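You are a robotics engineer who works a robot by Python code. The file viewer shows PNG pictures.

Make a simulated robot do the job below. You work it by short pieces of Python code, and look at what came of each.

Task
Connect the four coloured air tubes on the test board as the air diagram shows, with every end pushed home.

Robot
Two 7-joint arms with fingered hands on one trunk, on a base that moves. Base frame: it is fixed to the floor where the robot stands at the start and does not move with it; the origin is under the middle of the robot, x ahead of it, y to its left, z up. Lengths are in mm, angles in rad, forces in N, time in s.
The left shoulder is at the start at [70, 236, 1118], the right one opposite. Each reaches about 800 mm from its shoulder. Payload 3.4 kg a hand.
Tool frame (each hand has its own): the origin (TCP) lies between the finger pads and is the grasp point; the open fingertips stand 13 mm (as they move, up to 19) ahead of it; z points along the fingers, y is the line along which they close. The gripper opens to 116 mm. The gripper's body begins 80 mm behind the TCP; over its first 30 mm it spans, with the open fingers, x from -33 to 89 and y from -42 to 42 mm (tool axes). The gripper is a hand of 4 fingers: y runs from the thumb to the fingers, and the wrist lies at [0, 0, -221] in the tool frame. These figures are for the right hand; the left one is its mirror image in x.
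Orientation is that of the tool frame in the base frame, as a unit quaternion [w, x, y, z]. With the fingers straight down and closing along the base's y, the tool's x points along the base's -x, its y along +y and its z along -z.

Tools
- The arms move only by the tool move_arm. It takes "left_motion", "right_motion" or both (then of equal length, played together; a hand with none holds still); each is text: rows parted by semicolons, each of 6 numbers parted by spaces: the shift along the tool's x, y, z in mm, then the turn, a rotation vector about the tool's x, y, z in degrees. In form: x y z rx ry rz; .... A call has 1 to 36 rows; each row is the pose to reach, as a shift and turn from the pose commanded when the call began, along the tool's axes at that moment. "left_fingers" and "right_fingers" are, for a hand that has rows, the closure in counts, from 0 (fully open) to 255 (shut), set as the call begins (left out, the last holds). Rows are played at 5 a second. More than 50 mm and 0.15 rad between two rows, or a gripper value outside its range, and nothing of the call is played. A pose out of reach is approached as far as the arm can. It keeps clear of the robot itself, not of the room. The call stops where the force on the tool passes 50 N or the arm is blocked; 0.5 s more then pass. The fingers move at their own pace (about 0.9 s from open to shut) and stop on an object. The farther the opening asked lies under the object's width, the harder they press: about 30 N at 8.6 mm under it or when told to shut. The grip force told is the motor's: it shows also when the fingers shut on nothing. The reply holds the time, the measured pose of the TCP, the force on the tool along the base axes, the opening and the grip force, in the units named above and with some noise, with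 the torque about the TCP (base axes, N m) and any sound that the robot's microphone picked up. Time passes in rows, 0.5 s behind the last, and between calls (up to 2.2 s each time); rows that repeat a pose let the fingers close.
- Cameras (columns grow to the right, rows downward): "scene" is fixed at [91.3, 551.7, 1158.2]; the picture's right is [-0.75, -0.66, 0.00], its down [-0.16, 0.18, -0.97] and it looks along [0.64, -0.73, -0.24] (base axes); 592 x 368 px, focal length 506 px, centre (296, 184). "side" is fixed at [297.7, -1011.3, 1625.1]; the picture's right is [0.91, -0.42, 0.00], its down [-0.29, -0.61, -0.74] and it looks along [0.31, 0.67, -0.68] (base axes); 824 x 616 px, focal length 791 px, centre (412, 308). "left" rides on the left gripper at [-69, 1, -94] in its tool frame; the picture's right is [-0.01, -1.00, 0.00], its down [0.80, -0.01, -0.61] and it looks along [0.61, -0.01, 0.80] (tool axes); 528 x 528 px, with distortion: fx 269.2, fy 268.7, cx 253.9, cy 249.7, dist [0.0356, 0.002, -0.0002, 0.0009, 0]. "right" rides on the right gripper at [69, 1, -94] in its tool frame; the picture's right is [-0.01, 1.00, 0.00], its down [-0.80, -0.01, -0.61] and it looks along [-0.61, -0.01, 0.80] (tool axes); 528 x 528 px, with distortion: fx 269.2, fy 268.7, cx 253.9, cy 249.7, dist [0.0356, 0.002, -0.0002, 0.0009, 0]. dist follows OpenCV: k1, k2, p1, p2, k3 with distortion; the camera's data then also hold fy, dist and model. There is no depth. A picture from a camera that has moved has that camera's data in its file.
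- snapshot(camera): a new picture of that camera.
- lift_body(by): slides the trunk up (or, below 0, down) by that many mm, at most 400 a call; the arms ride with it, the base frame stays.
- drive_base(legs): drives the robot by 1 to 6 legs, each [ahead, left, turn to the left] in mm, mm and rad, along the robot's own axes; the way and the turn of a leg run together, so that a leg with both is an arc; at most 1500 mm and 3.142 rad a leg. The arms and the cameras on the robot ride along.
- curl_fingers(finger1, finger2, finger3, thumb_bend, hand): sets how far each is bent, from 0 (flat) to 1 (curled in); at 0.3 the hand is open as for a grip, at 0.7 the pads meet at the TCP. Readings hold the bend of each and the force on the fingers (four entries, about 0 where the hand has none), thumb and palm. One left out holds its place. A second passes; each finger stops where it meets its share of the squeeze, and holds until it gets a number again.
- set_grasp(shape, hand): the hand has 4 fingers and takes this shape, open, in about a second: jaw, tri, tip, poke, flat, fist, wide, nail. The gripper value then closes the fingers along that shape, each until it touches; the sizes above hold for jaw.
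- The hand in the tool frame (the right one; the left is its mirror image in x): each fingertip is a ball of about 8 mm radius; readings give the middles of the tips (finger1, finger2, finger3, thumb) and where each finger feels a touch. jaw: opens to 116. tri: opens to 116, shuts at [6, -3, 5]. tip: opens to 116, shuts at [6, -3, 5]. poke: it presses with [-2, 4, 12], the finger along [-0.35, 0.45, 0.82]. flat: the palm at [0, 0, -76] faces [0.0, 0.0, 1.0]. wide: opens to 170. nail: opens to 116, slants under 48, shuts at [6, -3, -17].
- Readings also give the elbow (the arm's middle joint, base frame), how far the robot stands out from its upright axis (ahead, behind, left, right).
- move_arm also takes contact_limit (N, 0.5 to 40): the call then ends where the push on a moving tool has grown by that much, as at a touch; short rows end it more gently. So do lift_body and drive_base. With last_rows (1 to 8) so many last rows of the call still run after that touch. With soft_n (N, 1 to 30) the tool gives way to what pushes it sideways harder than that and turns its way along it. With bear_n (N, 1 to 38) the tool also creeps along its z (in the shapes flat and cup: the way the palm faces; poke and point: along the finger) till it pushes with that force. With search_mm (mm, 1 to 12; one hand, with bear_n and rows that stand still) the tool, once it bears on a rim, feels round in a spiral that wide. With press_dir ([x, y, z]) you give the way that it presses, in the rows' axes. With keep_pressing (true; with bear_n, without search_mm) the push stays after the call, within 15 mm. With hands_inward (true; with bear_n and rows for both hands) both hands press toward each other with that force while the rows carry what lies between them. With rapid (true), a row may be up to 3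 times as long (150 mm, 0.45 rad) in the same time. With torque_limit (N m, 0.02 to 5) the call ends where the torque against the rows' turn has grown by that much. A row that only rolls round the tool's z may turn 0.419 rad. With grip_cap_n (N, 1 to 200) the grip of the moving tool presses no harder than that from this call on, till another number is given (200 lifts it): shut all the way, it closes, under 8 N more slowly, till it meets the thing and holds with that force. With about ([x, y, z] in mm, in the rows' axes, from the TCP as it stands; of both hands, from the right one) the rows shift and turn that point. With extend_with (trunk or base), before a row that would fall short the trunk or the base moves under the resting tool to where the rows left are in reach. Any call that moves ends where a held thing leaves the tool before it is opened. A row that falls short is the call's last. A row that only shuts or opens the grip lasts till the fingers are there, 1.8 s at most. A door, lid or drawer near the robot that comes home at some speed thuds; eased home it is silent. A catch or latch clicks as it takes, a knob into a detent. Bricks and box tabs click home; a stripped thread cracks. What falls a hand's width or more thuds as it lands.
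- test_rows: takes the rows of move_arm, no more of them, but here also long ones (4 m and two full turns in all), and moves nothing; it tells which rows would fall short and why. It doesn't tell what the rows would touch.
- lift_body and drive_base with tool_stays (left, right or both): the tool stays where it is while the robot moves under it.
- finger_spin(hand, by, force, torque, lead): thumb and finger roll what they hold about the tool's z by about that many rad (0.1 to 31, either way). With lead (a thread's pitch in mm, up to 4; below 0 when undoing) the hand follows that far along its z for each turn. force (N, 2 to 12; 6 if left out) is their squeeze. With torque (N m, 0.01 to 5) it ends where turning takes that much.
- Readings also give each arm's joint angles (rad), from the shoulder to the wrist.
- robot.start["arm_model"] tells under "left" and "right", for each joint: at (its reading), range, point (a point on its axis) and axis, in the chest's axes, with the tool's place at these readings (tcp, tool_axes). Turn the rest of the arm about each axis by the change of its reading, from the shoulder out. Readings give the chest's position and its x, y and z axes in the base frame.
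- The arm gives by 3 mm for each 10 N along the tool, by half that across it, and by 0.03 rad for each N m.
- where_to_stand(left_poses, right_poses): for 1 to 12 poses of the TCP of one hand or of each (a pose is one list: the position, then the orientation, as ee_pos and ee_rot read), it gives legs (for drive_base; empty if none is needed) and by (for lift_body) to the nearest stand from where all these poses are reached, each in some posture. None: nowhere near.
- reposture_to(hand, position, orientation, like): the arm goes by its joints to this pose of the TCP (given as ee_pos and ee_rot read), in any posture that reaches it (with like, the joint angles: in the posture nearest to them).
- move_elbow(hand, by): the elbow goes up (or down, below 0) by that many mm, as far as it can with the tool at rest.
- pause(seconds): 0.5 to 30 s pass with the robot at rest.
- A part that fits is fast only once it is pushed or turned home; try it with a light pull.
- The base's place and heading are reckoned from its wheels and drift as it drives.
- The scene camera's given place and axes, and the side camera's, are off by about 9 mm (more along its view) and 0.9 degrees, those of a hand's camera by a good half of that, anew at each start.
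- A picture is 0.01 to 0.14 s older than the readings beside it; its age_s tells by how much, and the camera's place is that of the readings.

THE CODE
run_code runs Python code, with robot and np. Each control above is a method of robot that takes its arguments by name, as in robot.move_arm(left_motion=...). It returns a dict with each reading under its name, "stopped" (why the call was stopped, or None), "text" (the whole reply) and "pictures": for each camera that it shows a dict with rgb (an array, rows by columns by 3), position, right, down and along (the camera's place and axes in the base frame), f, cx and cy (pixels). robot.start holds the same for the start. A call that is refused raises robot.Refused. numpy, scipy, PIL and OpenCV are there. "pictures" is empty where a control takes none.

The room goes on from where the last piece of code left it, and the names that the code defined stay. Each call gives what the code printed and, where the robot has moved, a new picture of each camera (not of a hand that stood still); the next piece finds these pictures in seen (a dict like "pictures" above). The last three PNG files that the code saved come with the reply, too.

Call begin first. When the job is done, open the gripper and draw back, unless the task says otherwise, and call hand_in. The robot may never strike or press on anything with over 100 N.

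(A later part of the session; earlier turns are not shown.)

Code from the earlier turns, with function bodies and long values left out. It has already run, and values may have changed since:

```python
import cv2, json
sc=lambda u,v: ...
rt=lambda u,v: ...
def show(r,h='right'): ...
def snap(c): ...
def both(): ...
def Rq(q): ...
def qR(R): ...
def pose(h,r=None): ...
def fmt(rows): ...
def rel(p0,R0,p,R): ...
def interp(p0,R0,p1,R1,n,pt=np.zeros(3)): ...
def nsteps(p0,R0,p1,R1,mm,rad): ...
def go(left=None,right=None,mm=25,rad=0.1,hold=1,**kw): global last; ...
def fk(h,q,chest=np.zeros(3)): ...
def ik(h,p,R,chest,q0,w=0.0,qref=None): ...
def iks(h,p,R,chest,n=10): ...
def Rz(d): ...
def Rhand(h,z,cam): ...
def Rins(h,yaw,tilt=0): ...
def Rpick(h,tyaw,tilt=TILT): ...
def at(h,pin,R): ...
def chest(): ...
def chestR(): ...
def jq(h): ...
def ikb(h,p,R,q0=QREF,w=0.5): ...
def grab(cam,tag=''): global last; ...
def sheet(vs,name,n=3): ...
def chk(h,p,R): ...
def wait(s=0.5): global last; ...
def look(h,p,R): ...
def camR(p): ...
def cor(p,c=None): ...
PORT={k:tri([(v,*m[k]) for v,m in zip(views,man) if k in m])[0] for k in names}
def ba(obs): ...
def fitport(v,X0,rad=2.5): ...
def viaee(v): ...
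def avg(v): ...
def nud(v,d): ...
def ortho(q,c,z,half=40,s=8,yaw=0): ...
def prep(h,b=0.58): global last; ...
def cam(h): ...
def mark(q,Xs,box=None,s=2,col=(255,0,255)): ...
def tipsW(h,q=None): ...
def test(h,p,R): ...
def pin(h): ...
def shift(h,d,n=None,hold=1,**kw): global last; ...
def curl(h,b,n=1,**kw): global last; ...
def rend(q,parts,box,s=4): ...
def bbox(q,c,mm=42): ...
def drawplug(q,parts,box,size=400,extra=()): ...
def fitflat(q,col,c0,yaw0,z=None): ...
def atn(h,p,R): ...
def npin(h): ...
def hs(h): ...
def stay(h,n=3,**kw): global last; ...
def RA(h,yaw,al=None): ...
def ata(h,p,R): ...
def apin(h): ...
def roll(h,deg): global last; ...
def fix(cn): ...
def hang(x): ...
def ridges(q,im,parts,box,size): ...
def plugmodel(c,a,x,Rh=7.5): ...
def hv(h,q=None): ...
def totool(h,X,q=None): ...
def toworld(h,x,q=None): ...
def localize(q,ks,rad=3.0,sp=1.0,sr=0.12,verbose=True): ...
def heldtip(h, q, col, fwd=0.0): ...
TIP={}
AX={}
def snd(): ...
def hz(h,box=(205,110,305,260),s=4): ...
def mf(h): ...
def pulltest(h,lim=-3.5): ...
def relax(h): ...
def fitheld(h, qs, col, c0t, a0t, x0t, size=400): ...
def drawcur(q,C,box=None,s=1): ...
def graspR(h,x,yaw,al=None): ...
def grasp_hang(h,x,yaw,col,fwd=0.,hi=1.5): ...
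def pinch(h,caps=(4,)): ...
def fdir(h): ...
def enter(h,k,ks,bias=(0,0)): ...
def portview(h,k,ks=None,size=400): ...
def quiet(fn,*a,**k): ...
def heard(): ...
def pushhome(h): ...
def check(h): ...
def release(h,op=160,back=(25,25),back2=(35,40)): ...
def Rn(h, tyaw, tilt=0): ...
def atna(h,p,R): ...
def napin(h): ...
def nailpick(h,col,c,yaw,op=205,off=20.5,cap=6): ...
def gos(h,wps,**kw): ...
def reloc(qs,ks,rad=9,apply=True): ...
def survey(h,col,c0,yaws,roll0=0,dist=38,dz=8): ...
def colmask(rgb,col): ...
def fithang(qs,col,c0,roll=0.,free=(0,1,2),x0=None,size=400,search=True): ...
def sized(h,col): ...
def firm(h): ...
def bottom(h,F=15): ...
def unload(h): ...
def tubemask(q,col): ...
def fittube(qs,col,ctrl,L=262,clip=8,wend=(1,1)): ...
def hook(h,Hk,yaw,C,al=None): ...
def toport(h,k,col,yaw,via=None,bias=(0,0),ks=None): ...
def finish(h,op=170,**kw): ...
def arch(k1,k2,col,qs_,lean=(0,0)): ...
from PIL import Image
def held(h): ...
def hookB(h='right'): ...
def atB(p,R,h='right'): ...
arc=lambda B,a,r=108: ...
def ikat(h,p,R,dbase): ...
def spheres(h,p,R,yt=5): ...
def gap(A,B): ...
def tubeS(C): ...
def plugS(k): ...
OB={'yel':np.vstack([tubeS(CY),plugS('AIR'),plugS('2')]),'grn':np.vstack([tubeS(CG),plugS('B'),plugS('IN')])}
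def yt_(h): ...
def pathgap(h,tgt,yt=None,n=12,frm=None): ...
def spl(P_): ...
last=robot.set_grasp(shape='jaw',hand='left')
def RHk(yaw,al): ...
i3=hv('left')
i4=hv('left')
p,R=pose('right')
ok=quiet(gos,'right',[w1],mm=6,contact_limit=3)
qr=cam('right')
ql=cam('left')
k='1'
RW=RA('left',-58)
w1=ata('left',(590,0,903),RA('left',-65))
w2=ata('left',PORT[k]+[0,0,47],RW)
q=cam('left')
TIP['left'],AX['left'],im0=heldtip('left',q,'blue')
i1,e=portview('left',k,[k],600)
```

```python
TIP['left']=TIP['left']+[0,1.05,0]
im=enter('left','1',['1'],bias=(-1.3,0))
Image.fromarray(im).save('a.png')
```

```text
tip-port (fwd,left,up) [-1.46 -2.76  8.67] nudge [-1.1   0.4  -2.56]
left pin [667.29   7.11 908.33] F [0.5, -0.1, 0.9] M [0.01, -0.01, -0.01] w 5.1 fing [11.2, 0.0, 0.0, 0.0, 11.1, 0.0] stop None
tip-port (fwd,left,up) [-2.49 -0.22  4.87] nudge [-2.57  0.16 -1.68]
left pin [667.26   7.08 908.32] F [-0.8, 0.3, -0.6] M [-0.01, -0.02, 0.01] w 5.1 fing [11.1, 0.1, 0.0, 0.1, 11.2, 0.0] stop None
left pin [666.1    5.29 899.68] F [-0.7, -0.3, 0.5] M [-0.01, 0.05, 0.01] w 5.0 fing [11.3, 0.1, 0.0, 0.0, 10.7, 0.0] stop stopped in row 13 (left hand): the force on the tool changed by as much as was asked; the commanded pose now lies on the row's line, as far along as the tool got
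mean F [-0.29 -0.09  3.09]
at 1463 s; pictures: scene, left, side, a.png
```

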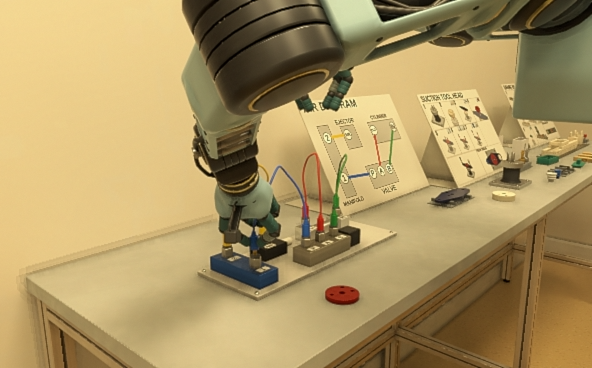

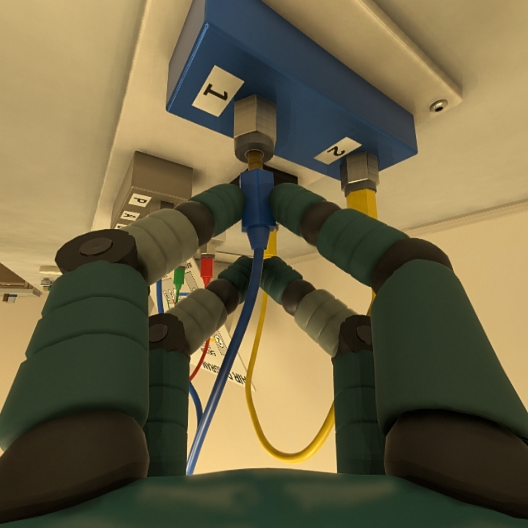

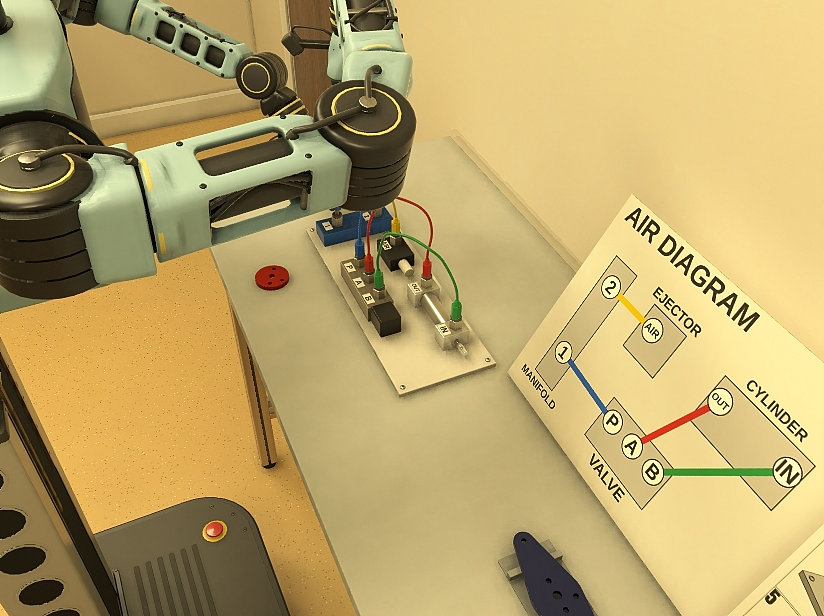

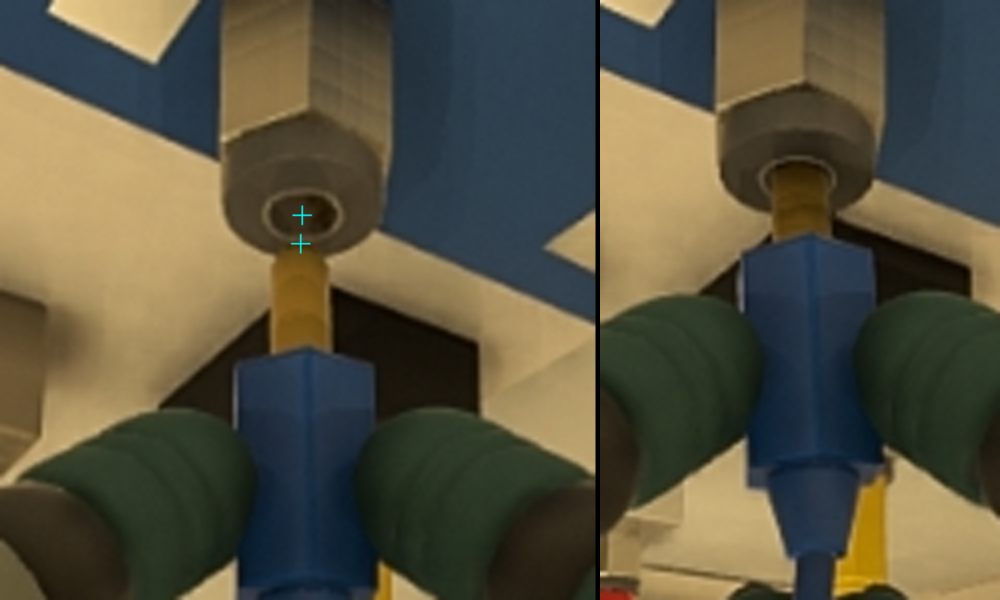

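```python
quiet(stay,'left',3)
im=finish('left',190)
Image.fromarray(im).save('a.png')
```

```text
down 3.0 F [-0.57 -0.35  4.35] z 873.8 fing 16.8 [] 
down 6.0 F [-0.47  0.18  5.12] z 870.3 fing 16.7 [] 
down 9.0 F [-1.74 -0.48  8.73] z 867.9 fing 18.8 [] 
down 10.5 F [-1.77  0.77 10.42] z 867.9 fing 18.8 [] 
down 12.0 F [-1.77 -0.94 11.64] z 868.2 fing 19.1 [] 
down 13.5 F [-1.3  -0.67  9.1 ] z 865.1 fing 18.6 ['heard: snap'] 
down 15.0 F [-0.35 -0.01 10.02] z 863.1 fing 18.2 [] 
down 16.5 F [ 0.25 -0.06 11.41] z 862.9 fing 18.0 [] 
down 18.0 F [-0.1  -0.21 13.97] z 862.6 fing 18.1 [] 
snap True
[-0.69 -0.39 16.67] []
unloaded [ 0.58 -0.63  2.42]
left pin [644.38  40.82 906.06] F [0.0, -0.8, 0.3] M [0.03, 0.0, 0.02] w 28.0 fing [0.1, 0.0, 0.0, 0.1, 0.0, 0.1] stop None
left pin [613.18  93.42 933.36] F [-0.9, 0.7, -0.8] M [0.0, -0.01, 0.02] w 28.0 fing [0.0, 0.0, 0.0, 0.0, 0.1, 0.0] stop None
at 1497 s; pictures: scene, left, side, a.png
```

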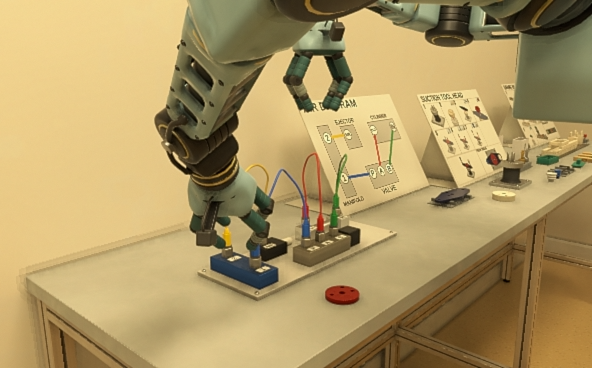

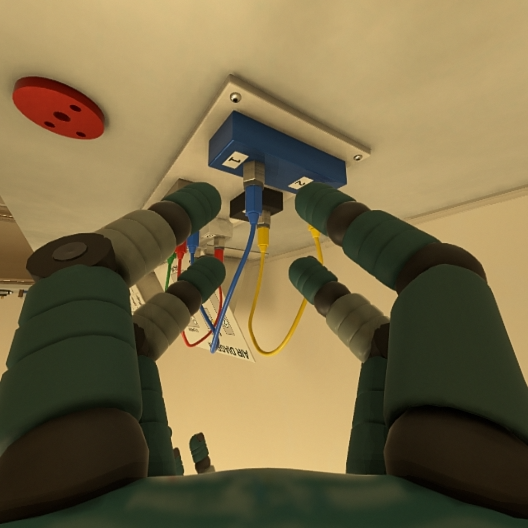

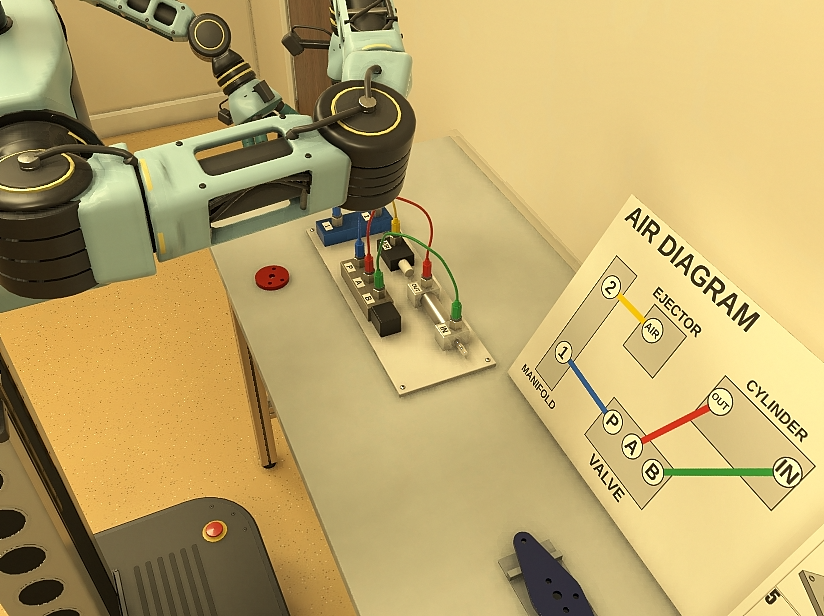

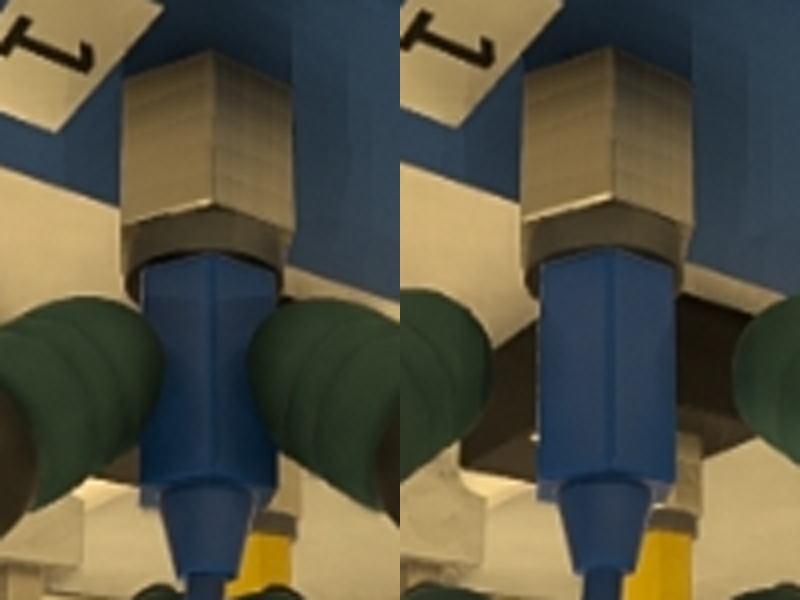

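```python
ql=cam('left');qr=cam('right')
CBa=spl([PORT['P']+[0,0,30],(645,-88,920),(656,-70,955),(664,-35,985),(655,5,960),(650,24,915),PORT['1']+[0,0,30]])
OB['blu']=np.vstack([tubeS(CBa),plugS('P'),plugS('1')]);OB.pop('ports')
OB['valve']=np.array([[xx,yy,826,14] for xx in (630,645) for yy in range(-215,-70,15)],float)
OB['mani']=np.array([[xx,yy,825,13] for xx in range(636,735,14) for yy in (22,36)],float)
INS={}
w=ata('left',(680,100,848),RA('left',-85,50));g=pathgap('left',w);print(g)
if min(g.values())>10 and gos('left',[w],mm=10): INS['L']=cam('left')
w0=(np.array([560,-200,1080.]),RA('right',15,25));w1=ata('right',(560,-165,950),RA('right',25,50));w2=ata('right',(565,-165,848),RA('right',25,50))
f_=None;G=[]
for w in (w0,w1,w2): G.append(pathgap('right',w,frm=f_));f_=w
print(G)
if min(min(g.values()) for g in G)>10 and gos('right',[w0,w1,w2],mm=14): INS['R1']=cam('right')
for n,q in INS.items(): Image.fromarray(q['rgb']).resize((792,792),Image.BICUBIC).save('ins_%s.png'%n)
```

```text
{'yel': 37, 'grn': 231, 'red': 191, 'blu': 31, 'mani': 44, 'valve': 141, 'hand': 213}
left hand would fall short: row 5, 6 (row 5: joint 7 at its end (1 is at the shoulder); short by 6.0 mm and 0.035 rad; another posture of the arm reaches the last pose; with extend_with the robot looks for a place from which the rows are in reach)
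left fingertips at the last pose, as now bent (base frame): [[656.0, 98.0, 848.0], [657.0, 74.0, 877.0], [703.0, 78.0, 877.0], [700.0, 102.0, 848.0]]
[{'yel': 124, 'grn': 103, 'red': 88, 'blu': 111, 'mani': 264, 'valve': 232, 'hand': 214}, {'yel': 142, 'grn': 47, 'red': 65, 'blu': 93, 'mani': 204, 'valve': 116, 'hand': 199}, {'yel': 141, 'grn': 29, 'red': 48, 'blu': 62, 'mani': 154, 'valve': 38, 'hand': 194}]
right at [ 561.  -200.  1080.1] err [1.  0.  0.1] rot err 0.27 F [0.8, -0.1, 0.4] w 30.1 stop None
right at [ 566.4 -162.   967.8] err [-1.54 -0.7   0.35] rot err 0.10 F [0.1, 0.4, -0.2] w 30.1 stop None
right at [ 573.2 -159.8  865.2] err [ 0.26  1.5  -0.25] rot err 0.16 F [1.0, 0.1, 0.3] w 30.1 stop None
at 1506 s; pictures: scene, right, side, ins_R1.png
```

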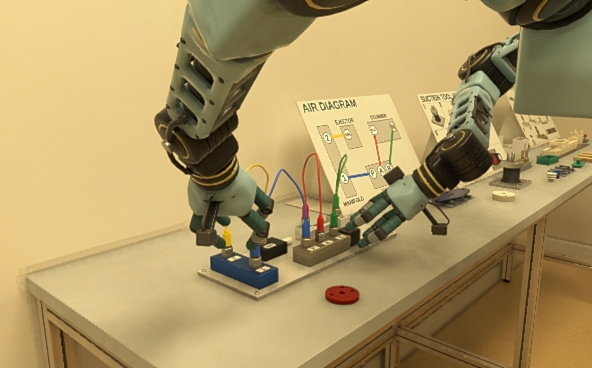

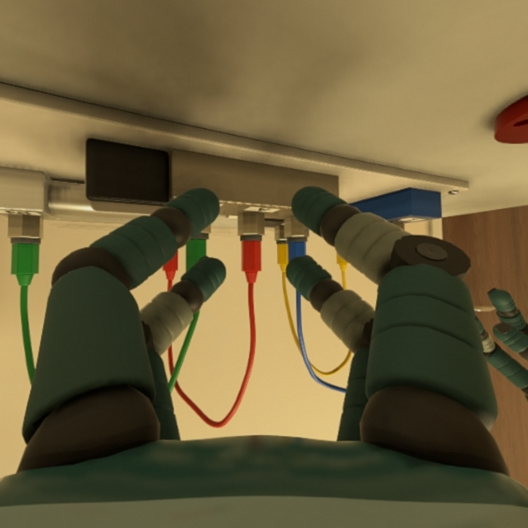

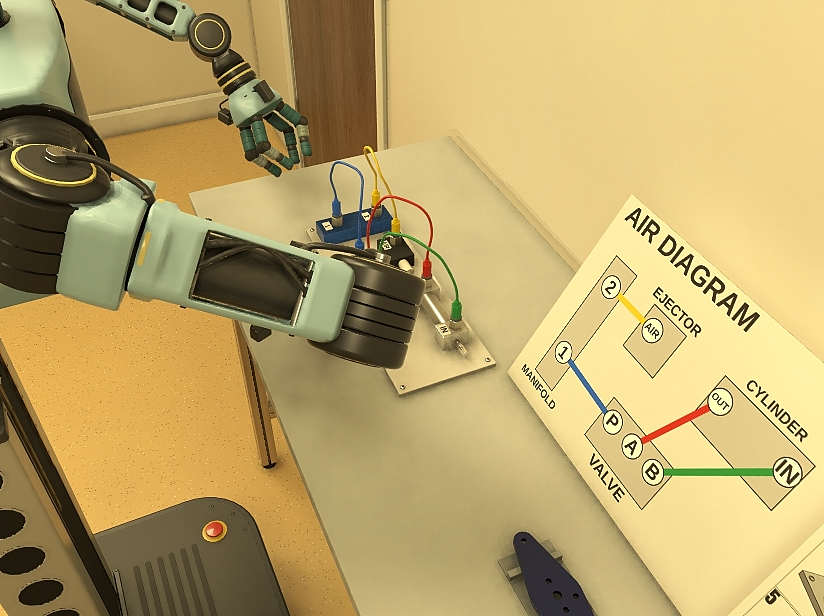

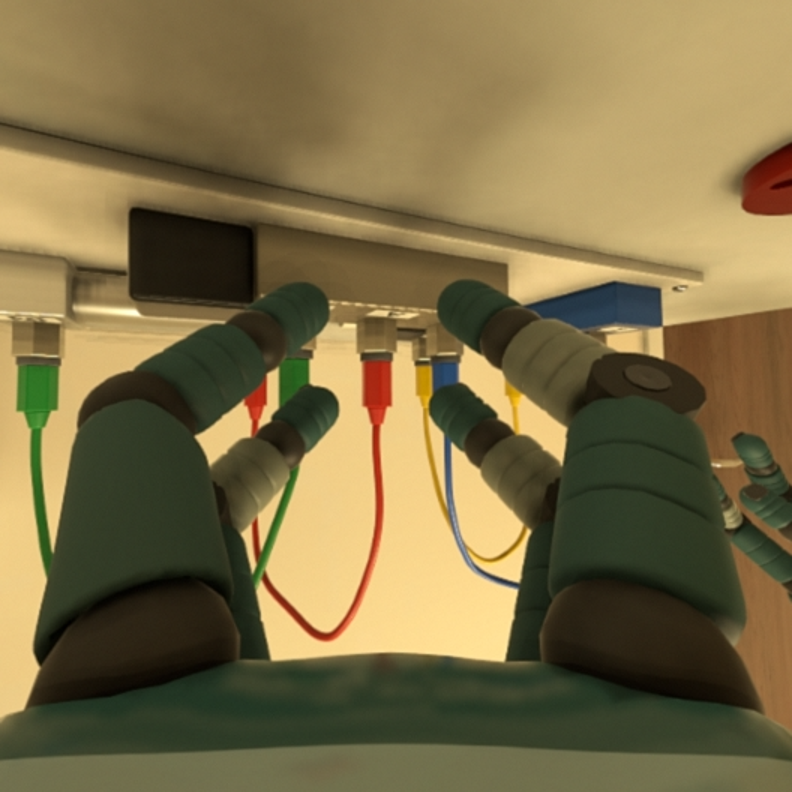

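```python
g=pathgap('right',pose('right'),52,n=1);print(g)
if min(g.values())>8: quiet(stay,'right',4,right_fingers=60);INS['R2']=cam('right')
w=ata('left',(660,105,848),RA('left',-68,50));g=pathgap('left',w,45);print(g)
if min(g.values())>10 and gos('left',[w],mm=10,left_fingers=90): INS['L']=cam('left')
def seat(n,k):
    q=INS[n];im=drawplug(q,[],bbox(q,PORT[k]+[0,0,6],22),300)[::-1,::-1].copy();cv2.putText(im,k+' '+n,(5,20),0,.7,(255,255,255),2);return im
rows=[np.hstack([seat('R2',k) for k in ('P','A','B','OUT','IN')]),np.hstack([seat('L',k) for k in ('1','2','AIR','P','OUT')])]
Image.fromarray(np.vstack(rows)).save('a.png')
```

```text
{'yel': 145, 'grn': 28, 'red': 61, 'blu': 63, 'mani': 135, 'valve': 26, 'hand': 178}
{'yel': 57, 'grn': 222, 'red': 182, 'blu': 28, 'mani': 39, 'valve': 133, 'hand': 161}
left at [661.1  96.7 866.2] err [-2.18 -0.17  0.75] rot err 0.46 F [0.4, -0.4, -0.5] w 77.3 stop None
at 1511 s; pictures: scene, right, left, side, a.png
```

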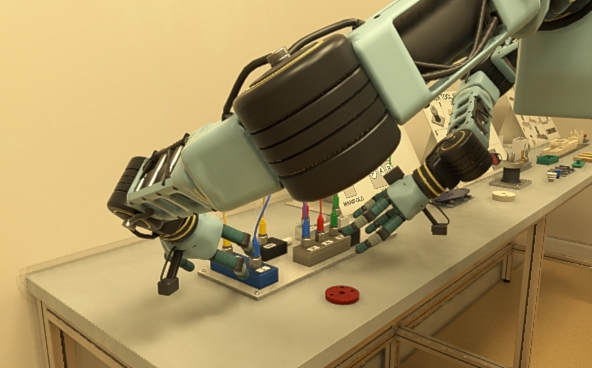

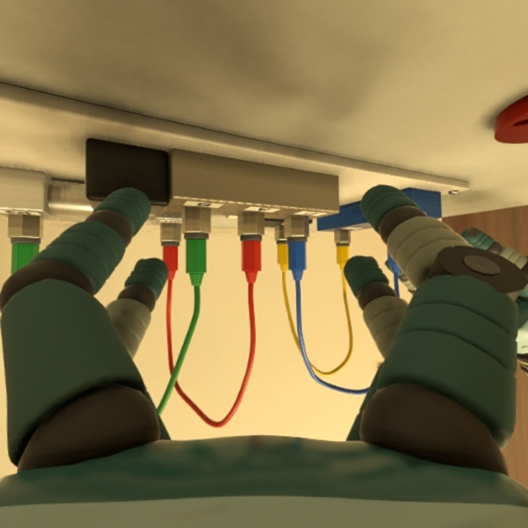

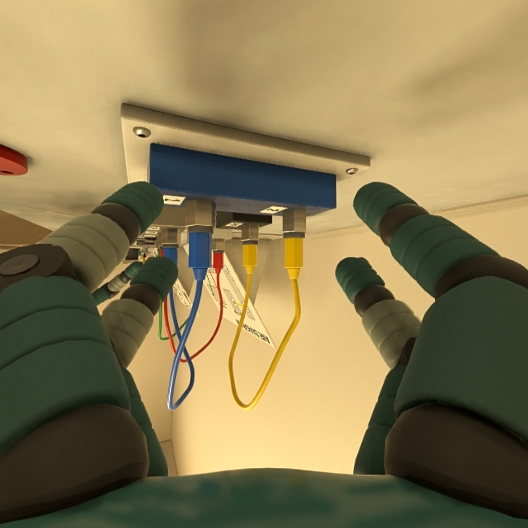

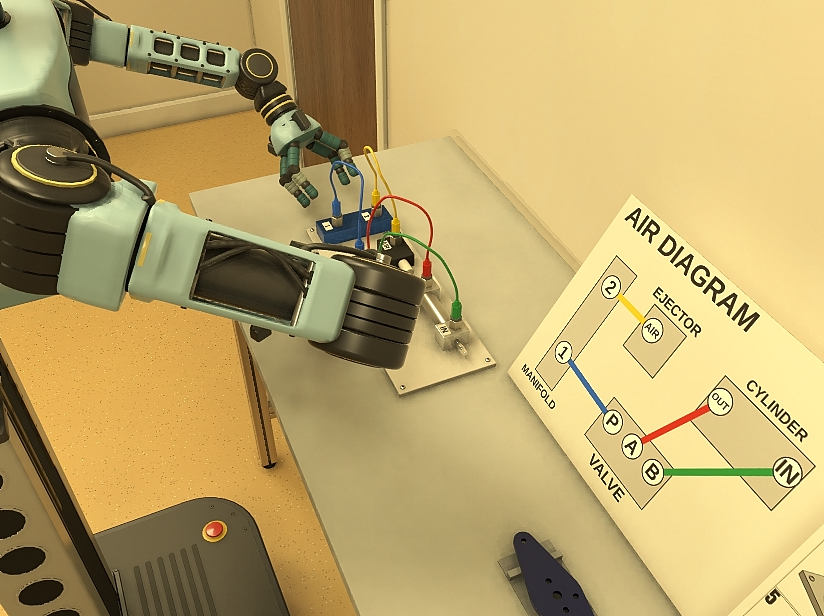

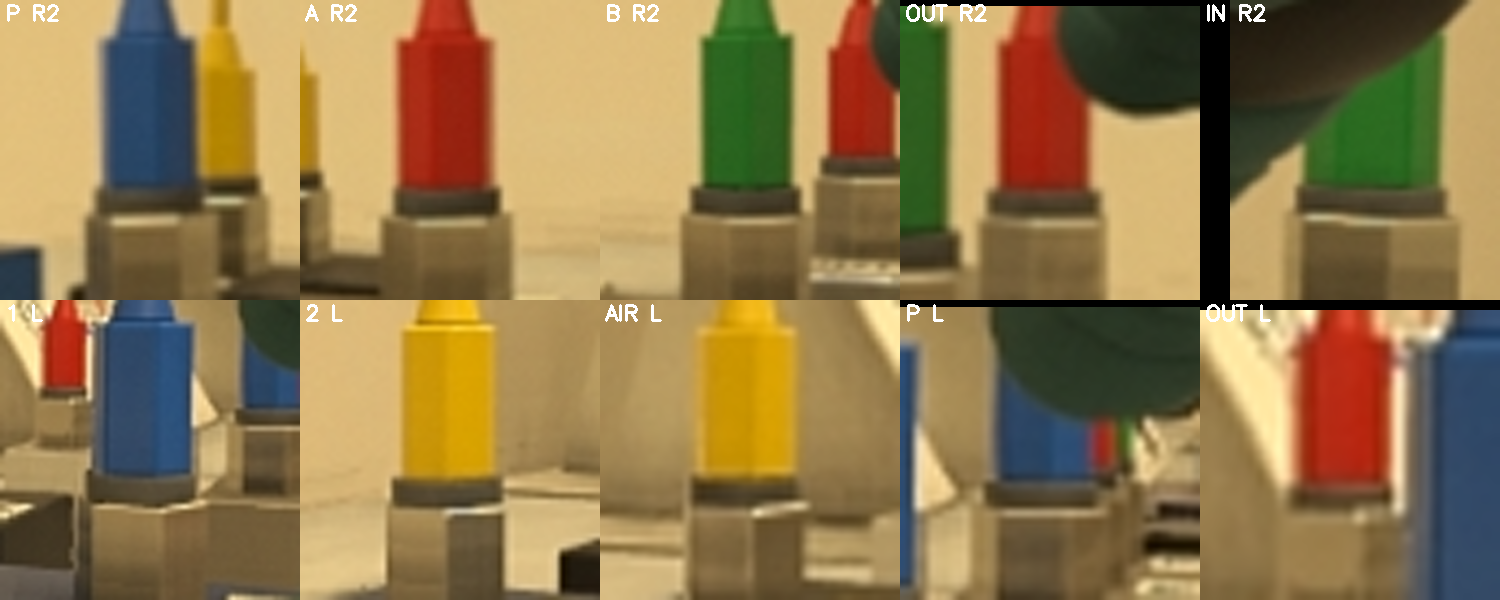

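```python
wl=[ata('left',(640,150,960),RA('left',-62,40)),ata('left',(640,220,1060),RA('left',-55,30))]
wr=[ata('right',(535,-200,900),RA('right',30,45)),ata('right',(560,-400,1060),RA('right',55,30))]
for h,W in (('left',wl),('right',wr)):
    f_=None
    for w in W: print(h,pathgap(h,w,frm=f_));f_=w
    gos(h,W,mm=15)
quiet(stay,'left',5,left_fingers=0);quiet(stay,'right',5,right_fingers=0)
wait(10);print(last['left_gripper_width'],last['right_gripper_width'],heard())
qs_=fix('scene');qd=fix('side')
Image.fromarray(np.hstack([mark(qs_,[],(190,130,410,310),4),mark(qd,[],(280,130,520,410),2.5715)[:720]])).save('a.png')
```

```text
left {'yel': 63, 'grn': 225, 'red': 186, 'blu': 35, 'mani': 48, 'valve': 139, 'hand': 169}
left {'yel': 118, 'grn': 283, 'red': 231, 'blu': 102, 'mani': 157, 'valve': 230, 'hand': 227}
left at [645.2 140.2 974.6] err [-0.28  0.5  -1.06] rot err 0.15 F [0.2, -0.9, 1.0] w 77.3 stop None
left at [ 647.8  210.1 1074.1] err [-0.35  1.74  0.7 ] rot err 0.40 F [0.4, 1.2, -0.3] w 77.3 stop None
right {'yel': 149, 'grn': 32, 'red': 65, 'blu': 67, 'mani': 140, 'valve': 30, 'hand': 324}
right {'yel': 190, 'grn': 72, 'red': 105, 'blu': 123, 'mani': 216, 'valve': 97, 'hand': 347}
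right at [ 543.3 -195.3  918.4] err [-0.58 -0.43  1.78] rot err 0.25 F [0.9, 0.2, 0.3] w 88.7 stop None
right hand would fall short: row 3, 4, 5, 6, 7, 8, 9, 10 (row 3: joint 4 at its end (1 is at the shoulder); short by 18.0 mm and 0.035 rad; another posture of the arm reaches the last pose; with extend_with the robot looks for a place from which the rows are in reach)
right fingertips at the last pose, as now bent (base frame): [[517.0, -370.0, 1058.0], [536.0, -343.0, 1077.0], [620.0, -403.0, 1077.0], [602.0, -430.0, 1058.0]]
115.3 116.1 []
at 1530 s; pictures: scene, right, left, side, a.png
```

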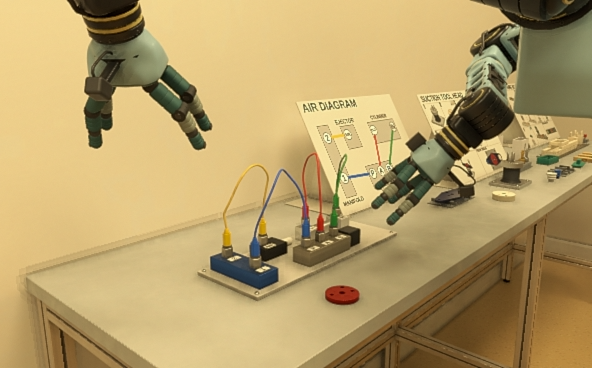

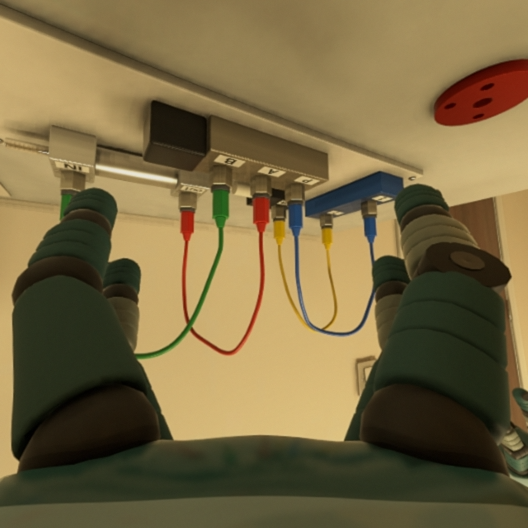

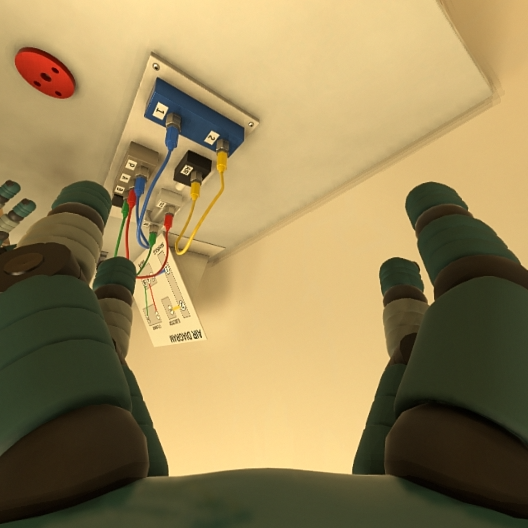

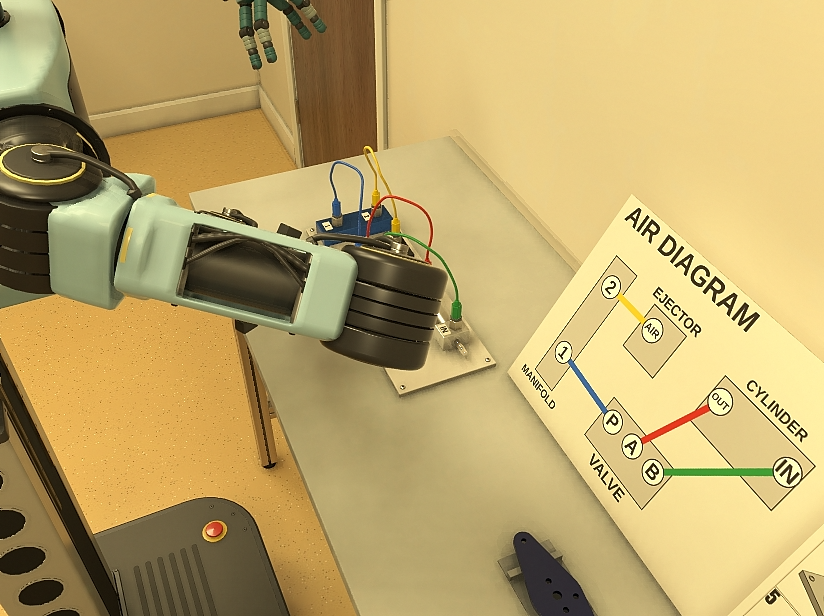

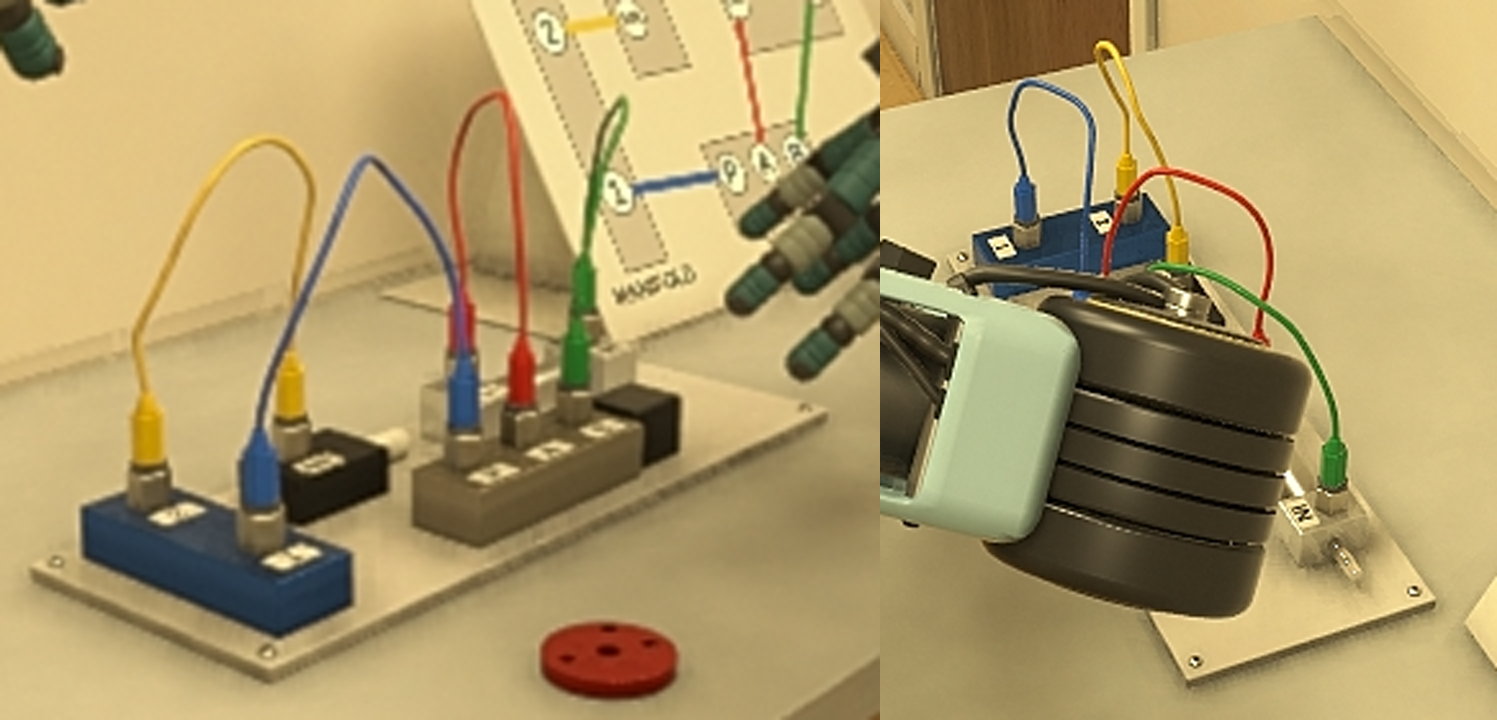

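```python
last=robot.lift_body(by=100);print(last['stopped'])
last=robot.drive_base(legs=[[-160,0,0]]);print(last['stopped'],last['robot x, y, heading'])
wait(5);print(pose('left')[0],pose('right')[0],heard())
qs_=fix('scene');qd=fix('side')
Image.fromarray(np.hstack([mark(qs_,[],(190,130,410,310),4),mark(qd,[],(280,130,520,410),2.5715)[:720]])).save('a.png')
```

```text
None
None [29.2, -185.8, 0.003]
[ 487.4  209.4 1174.1] [ 383.4 -195.3 1015.9] []
at 1540 s; pictures: scene, right, left, side, a.png
```

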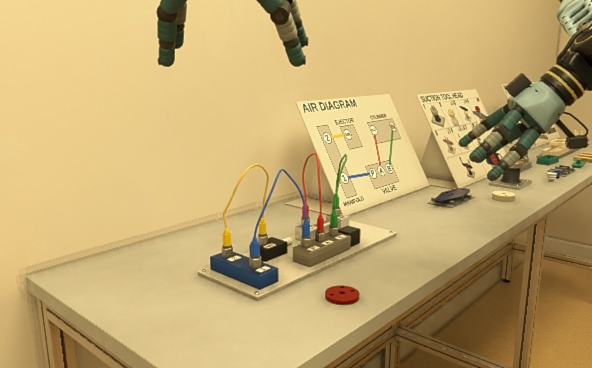

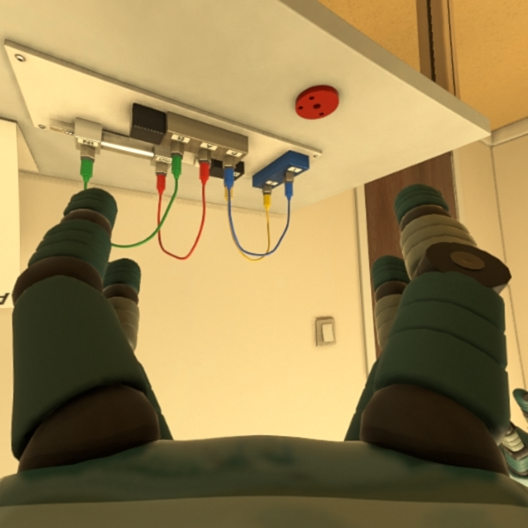

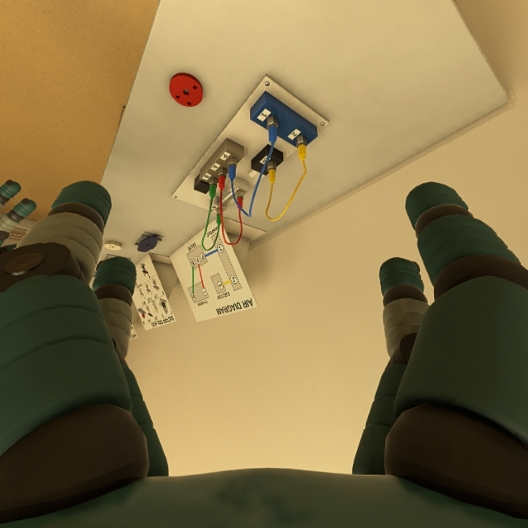

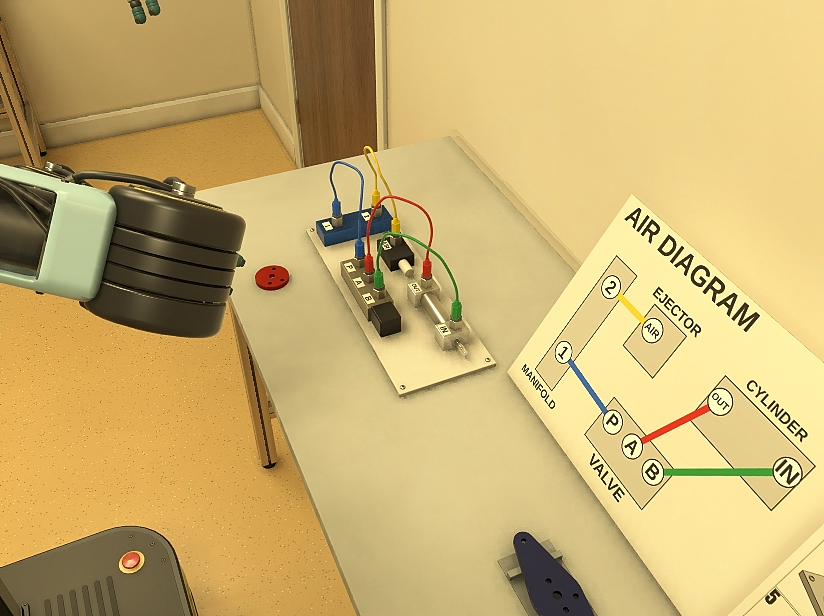

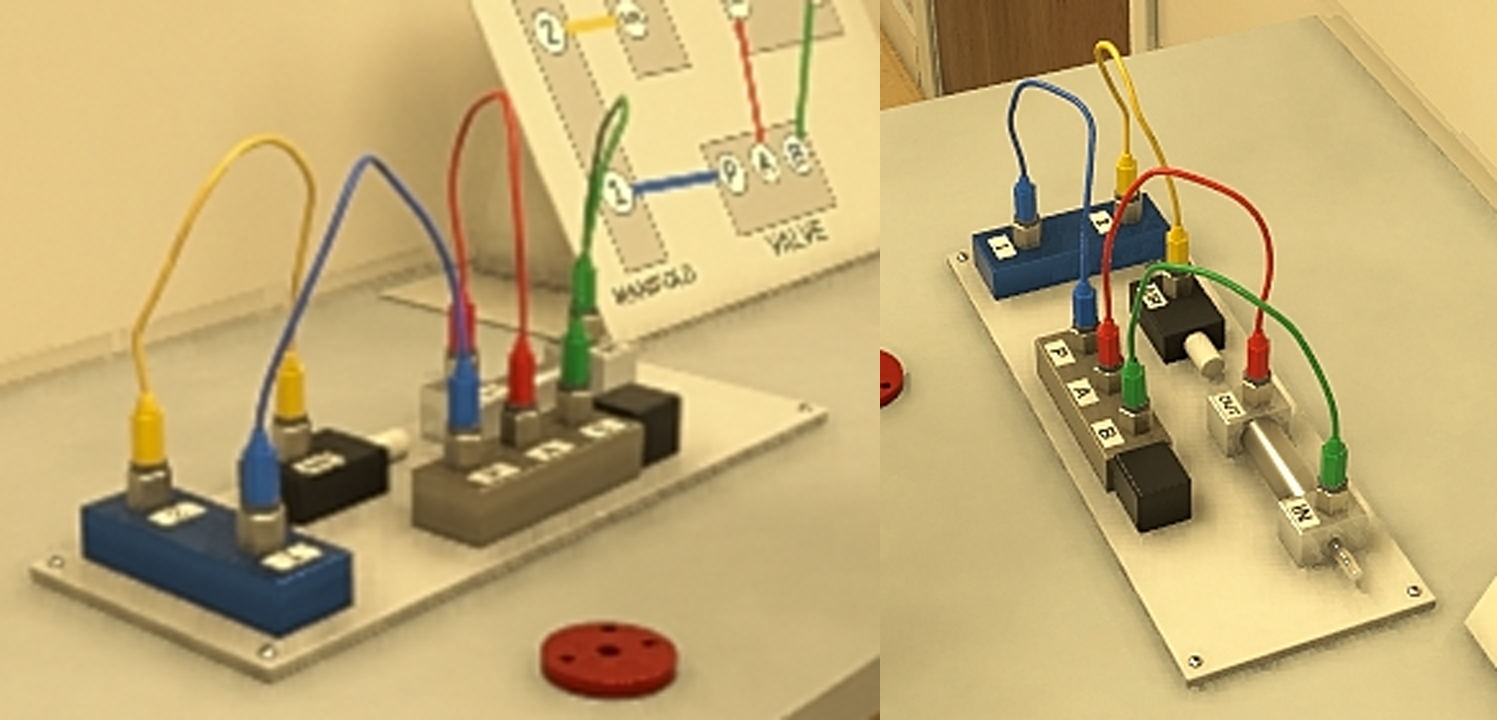

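Request:
hand_in()

```text
Handed in.
```

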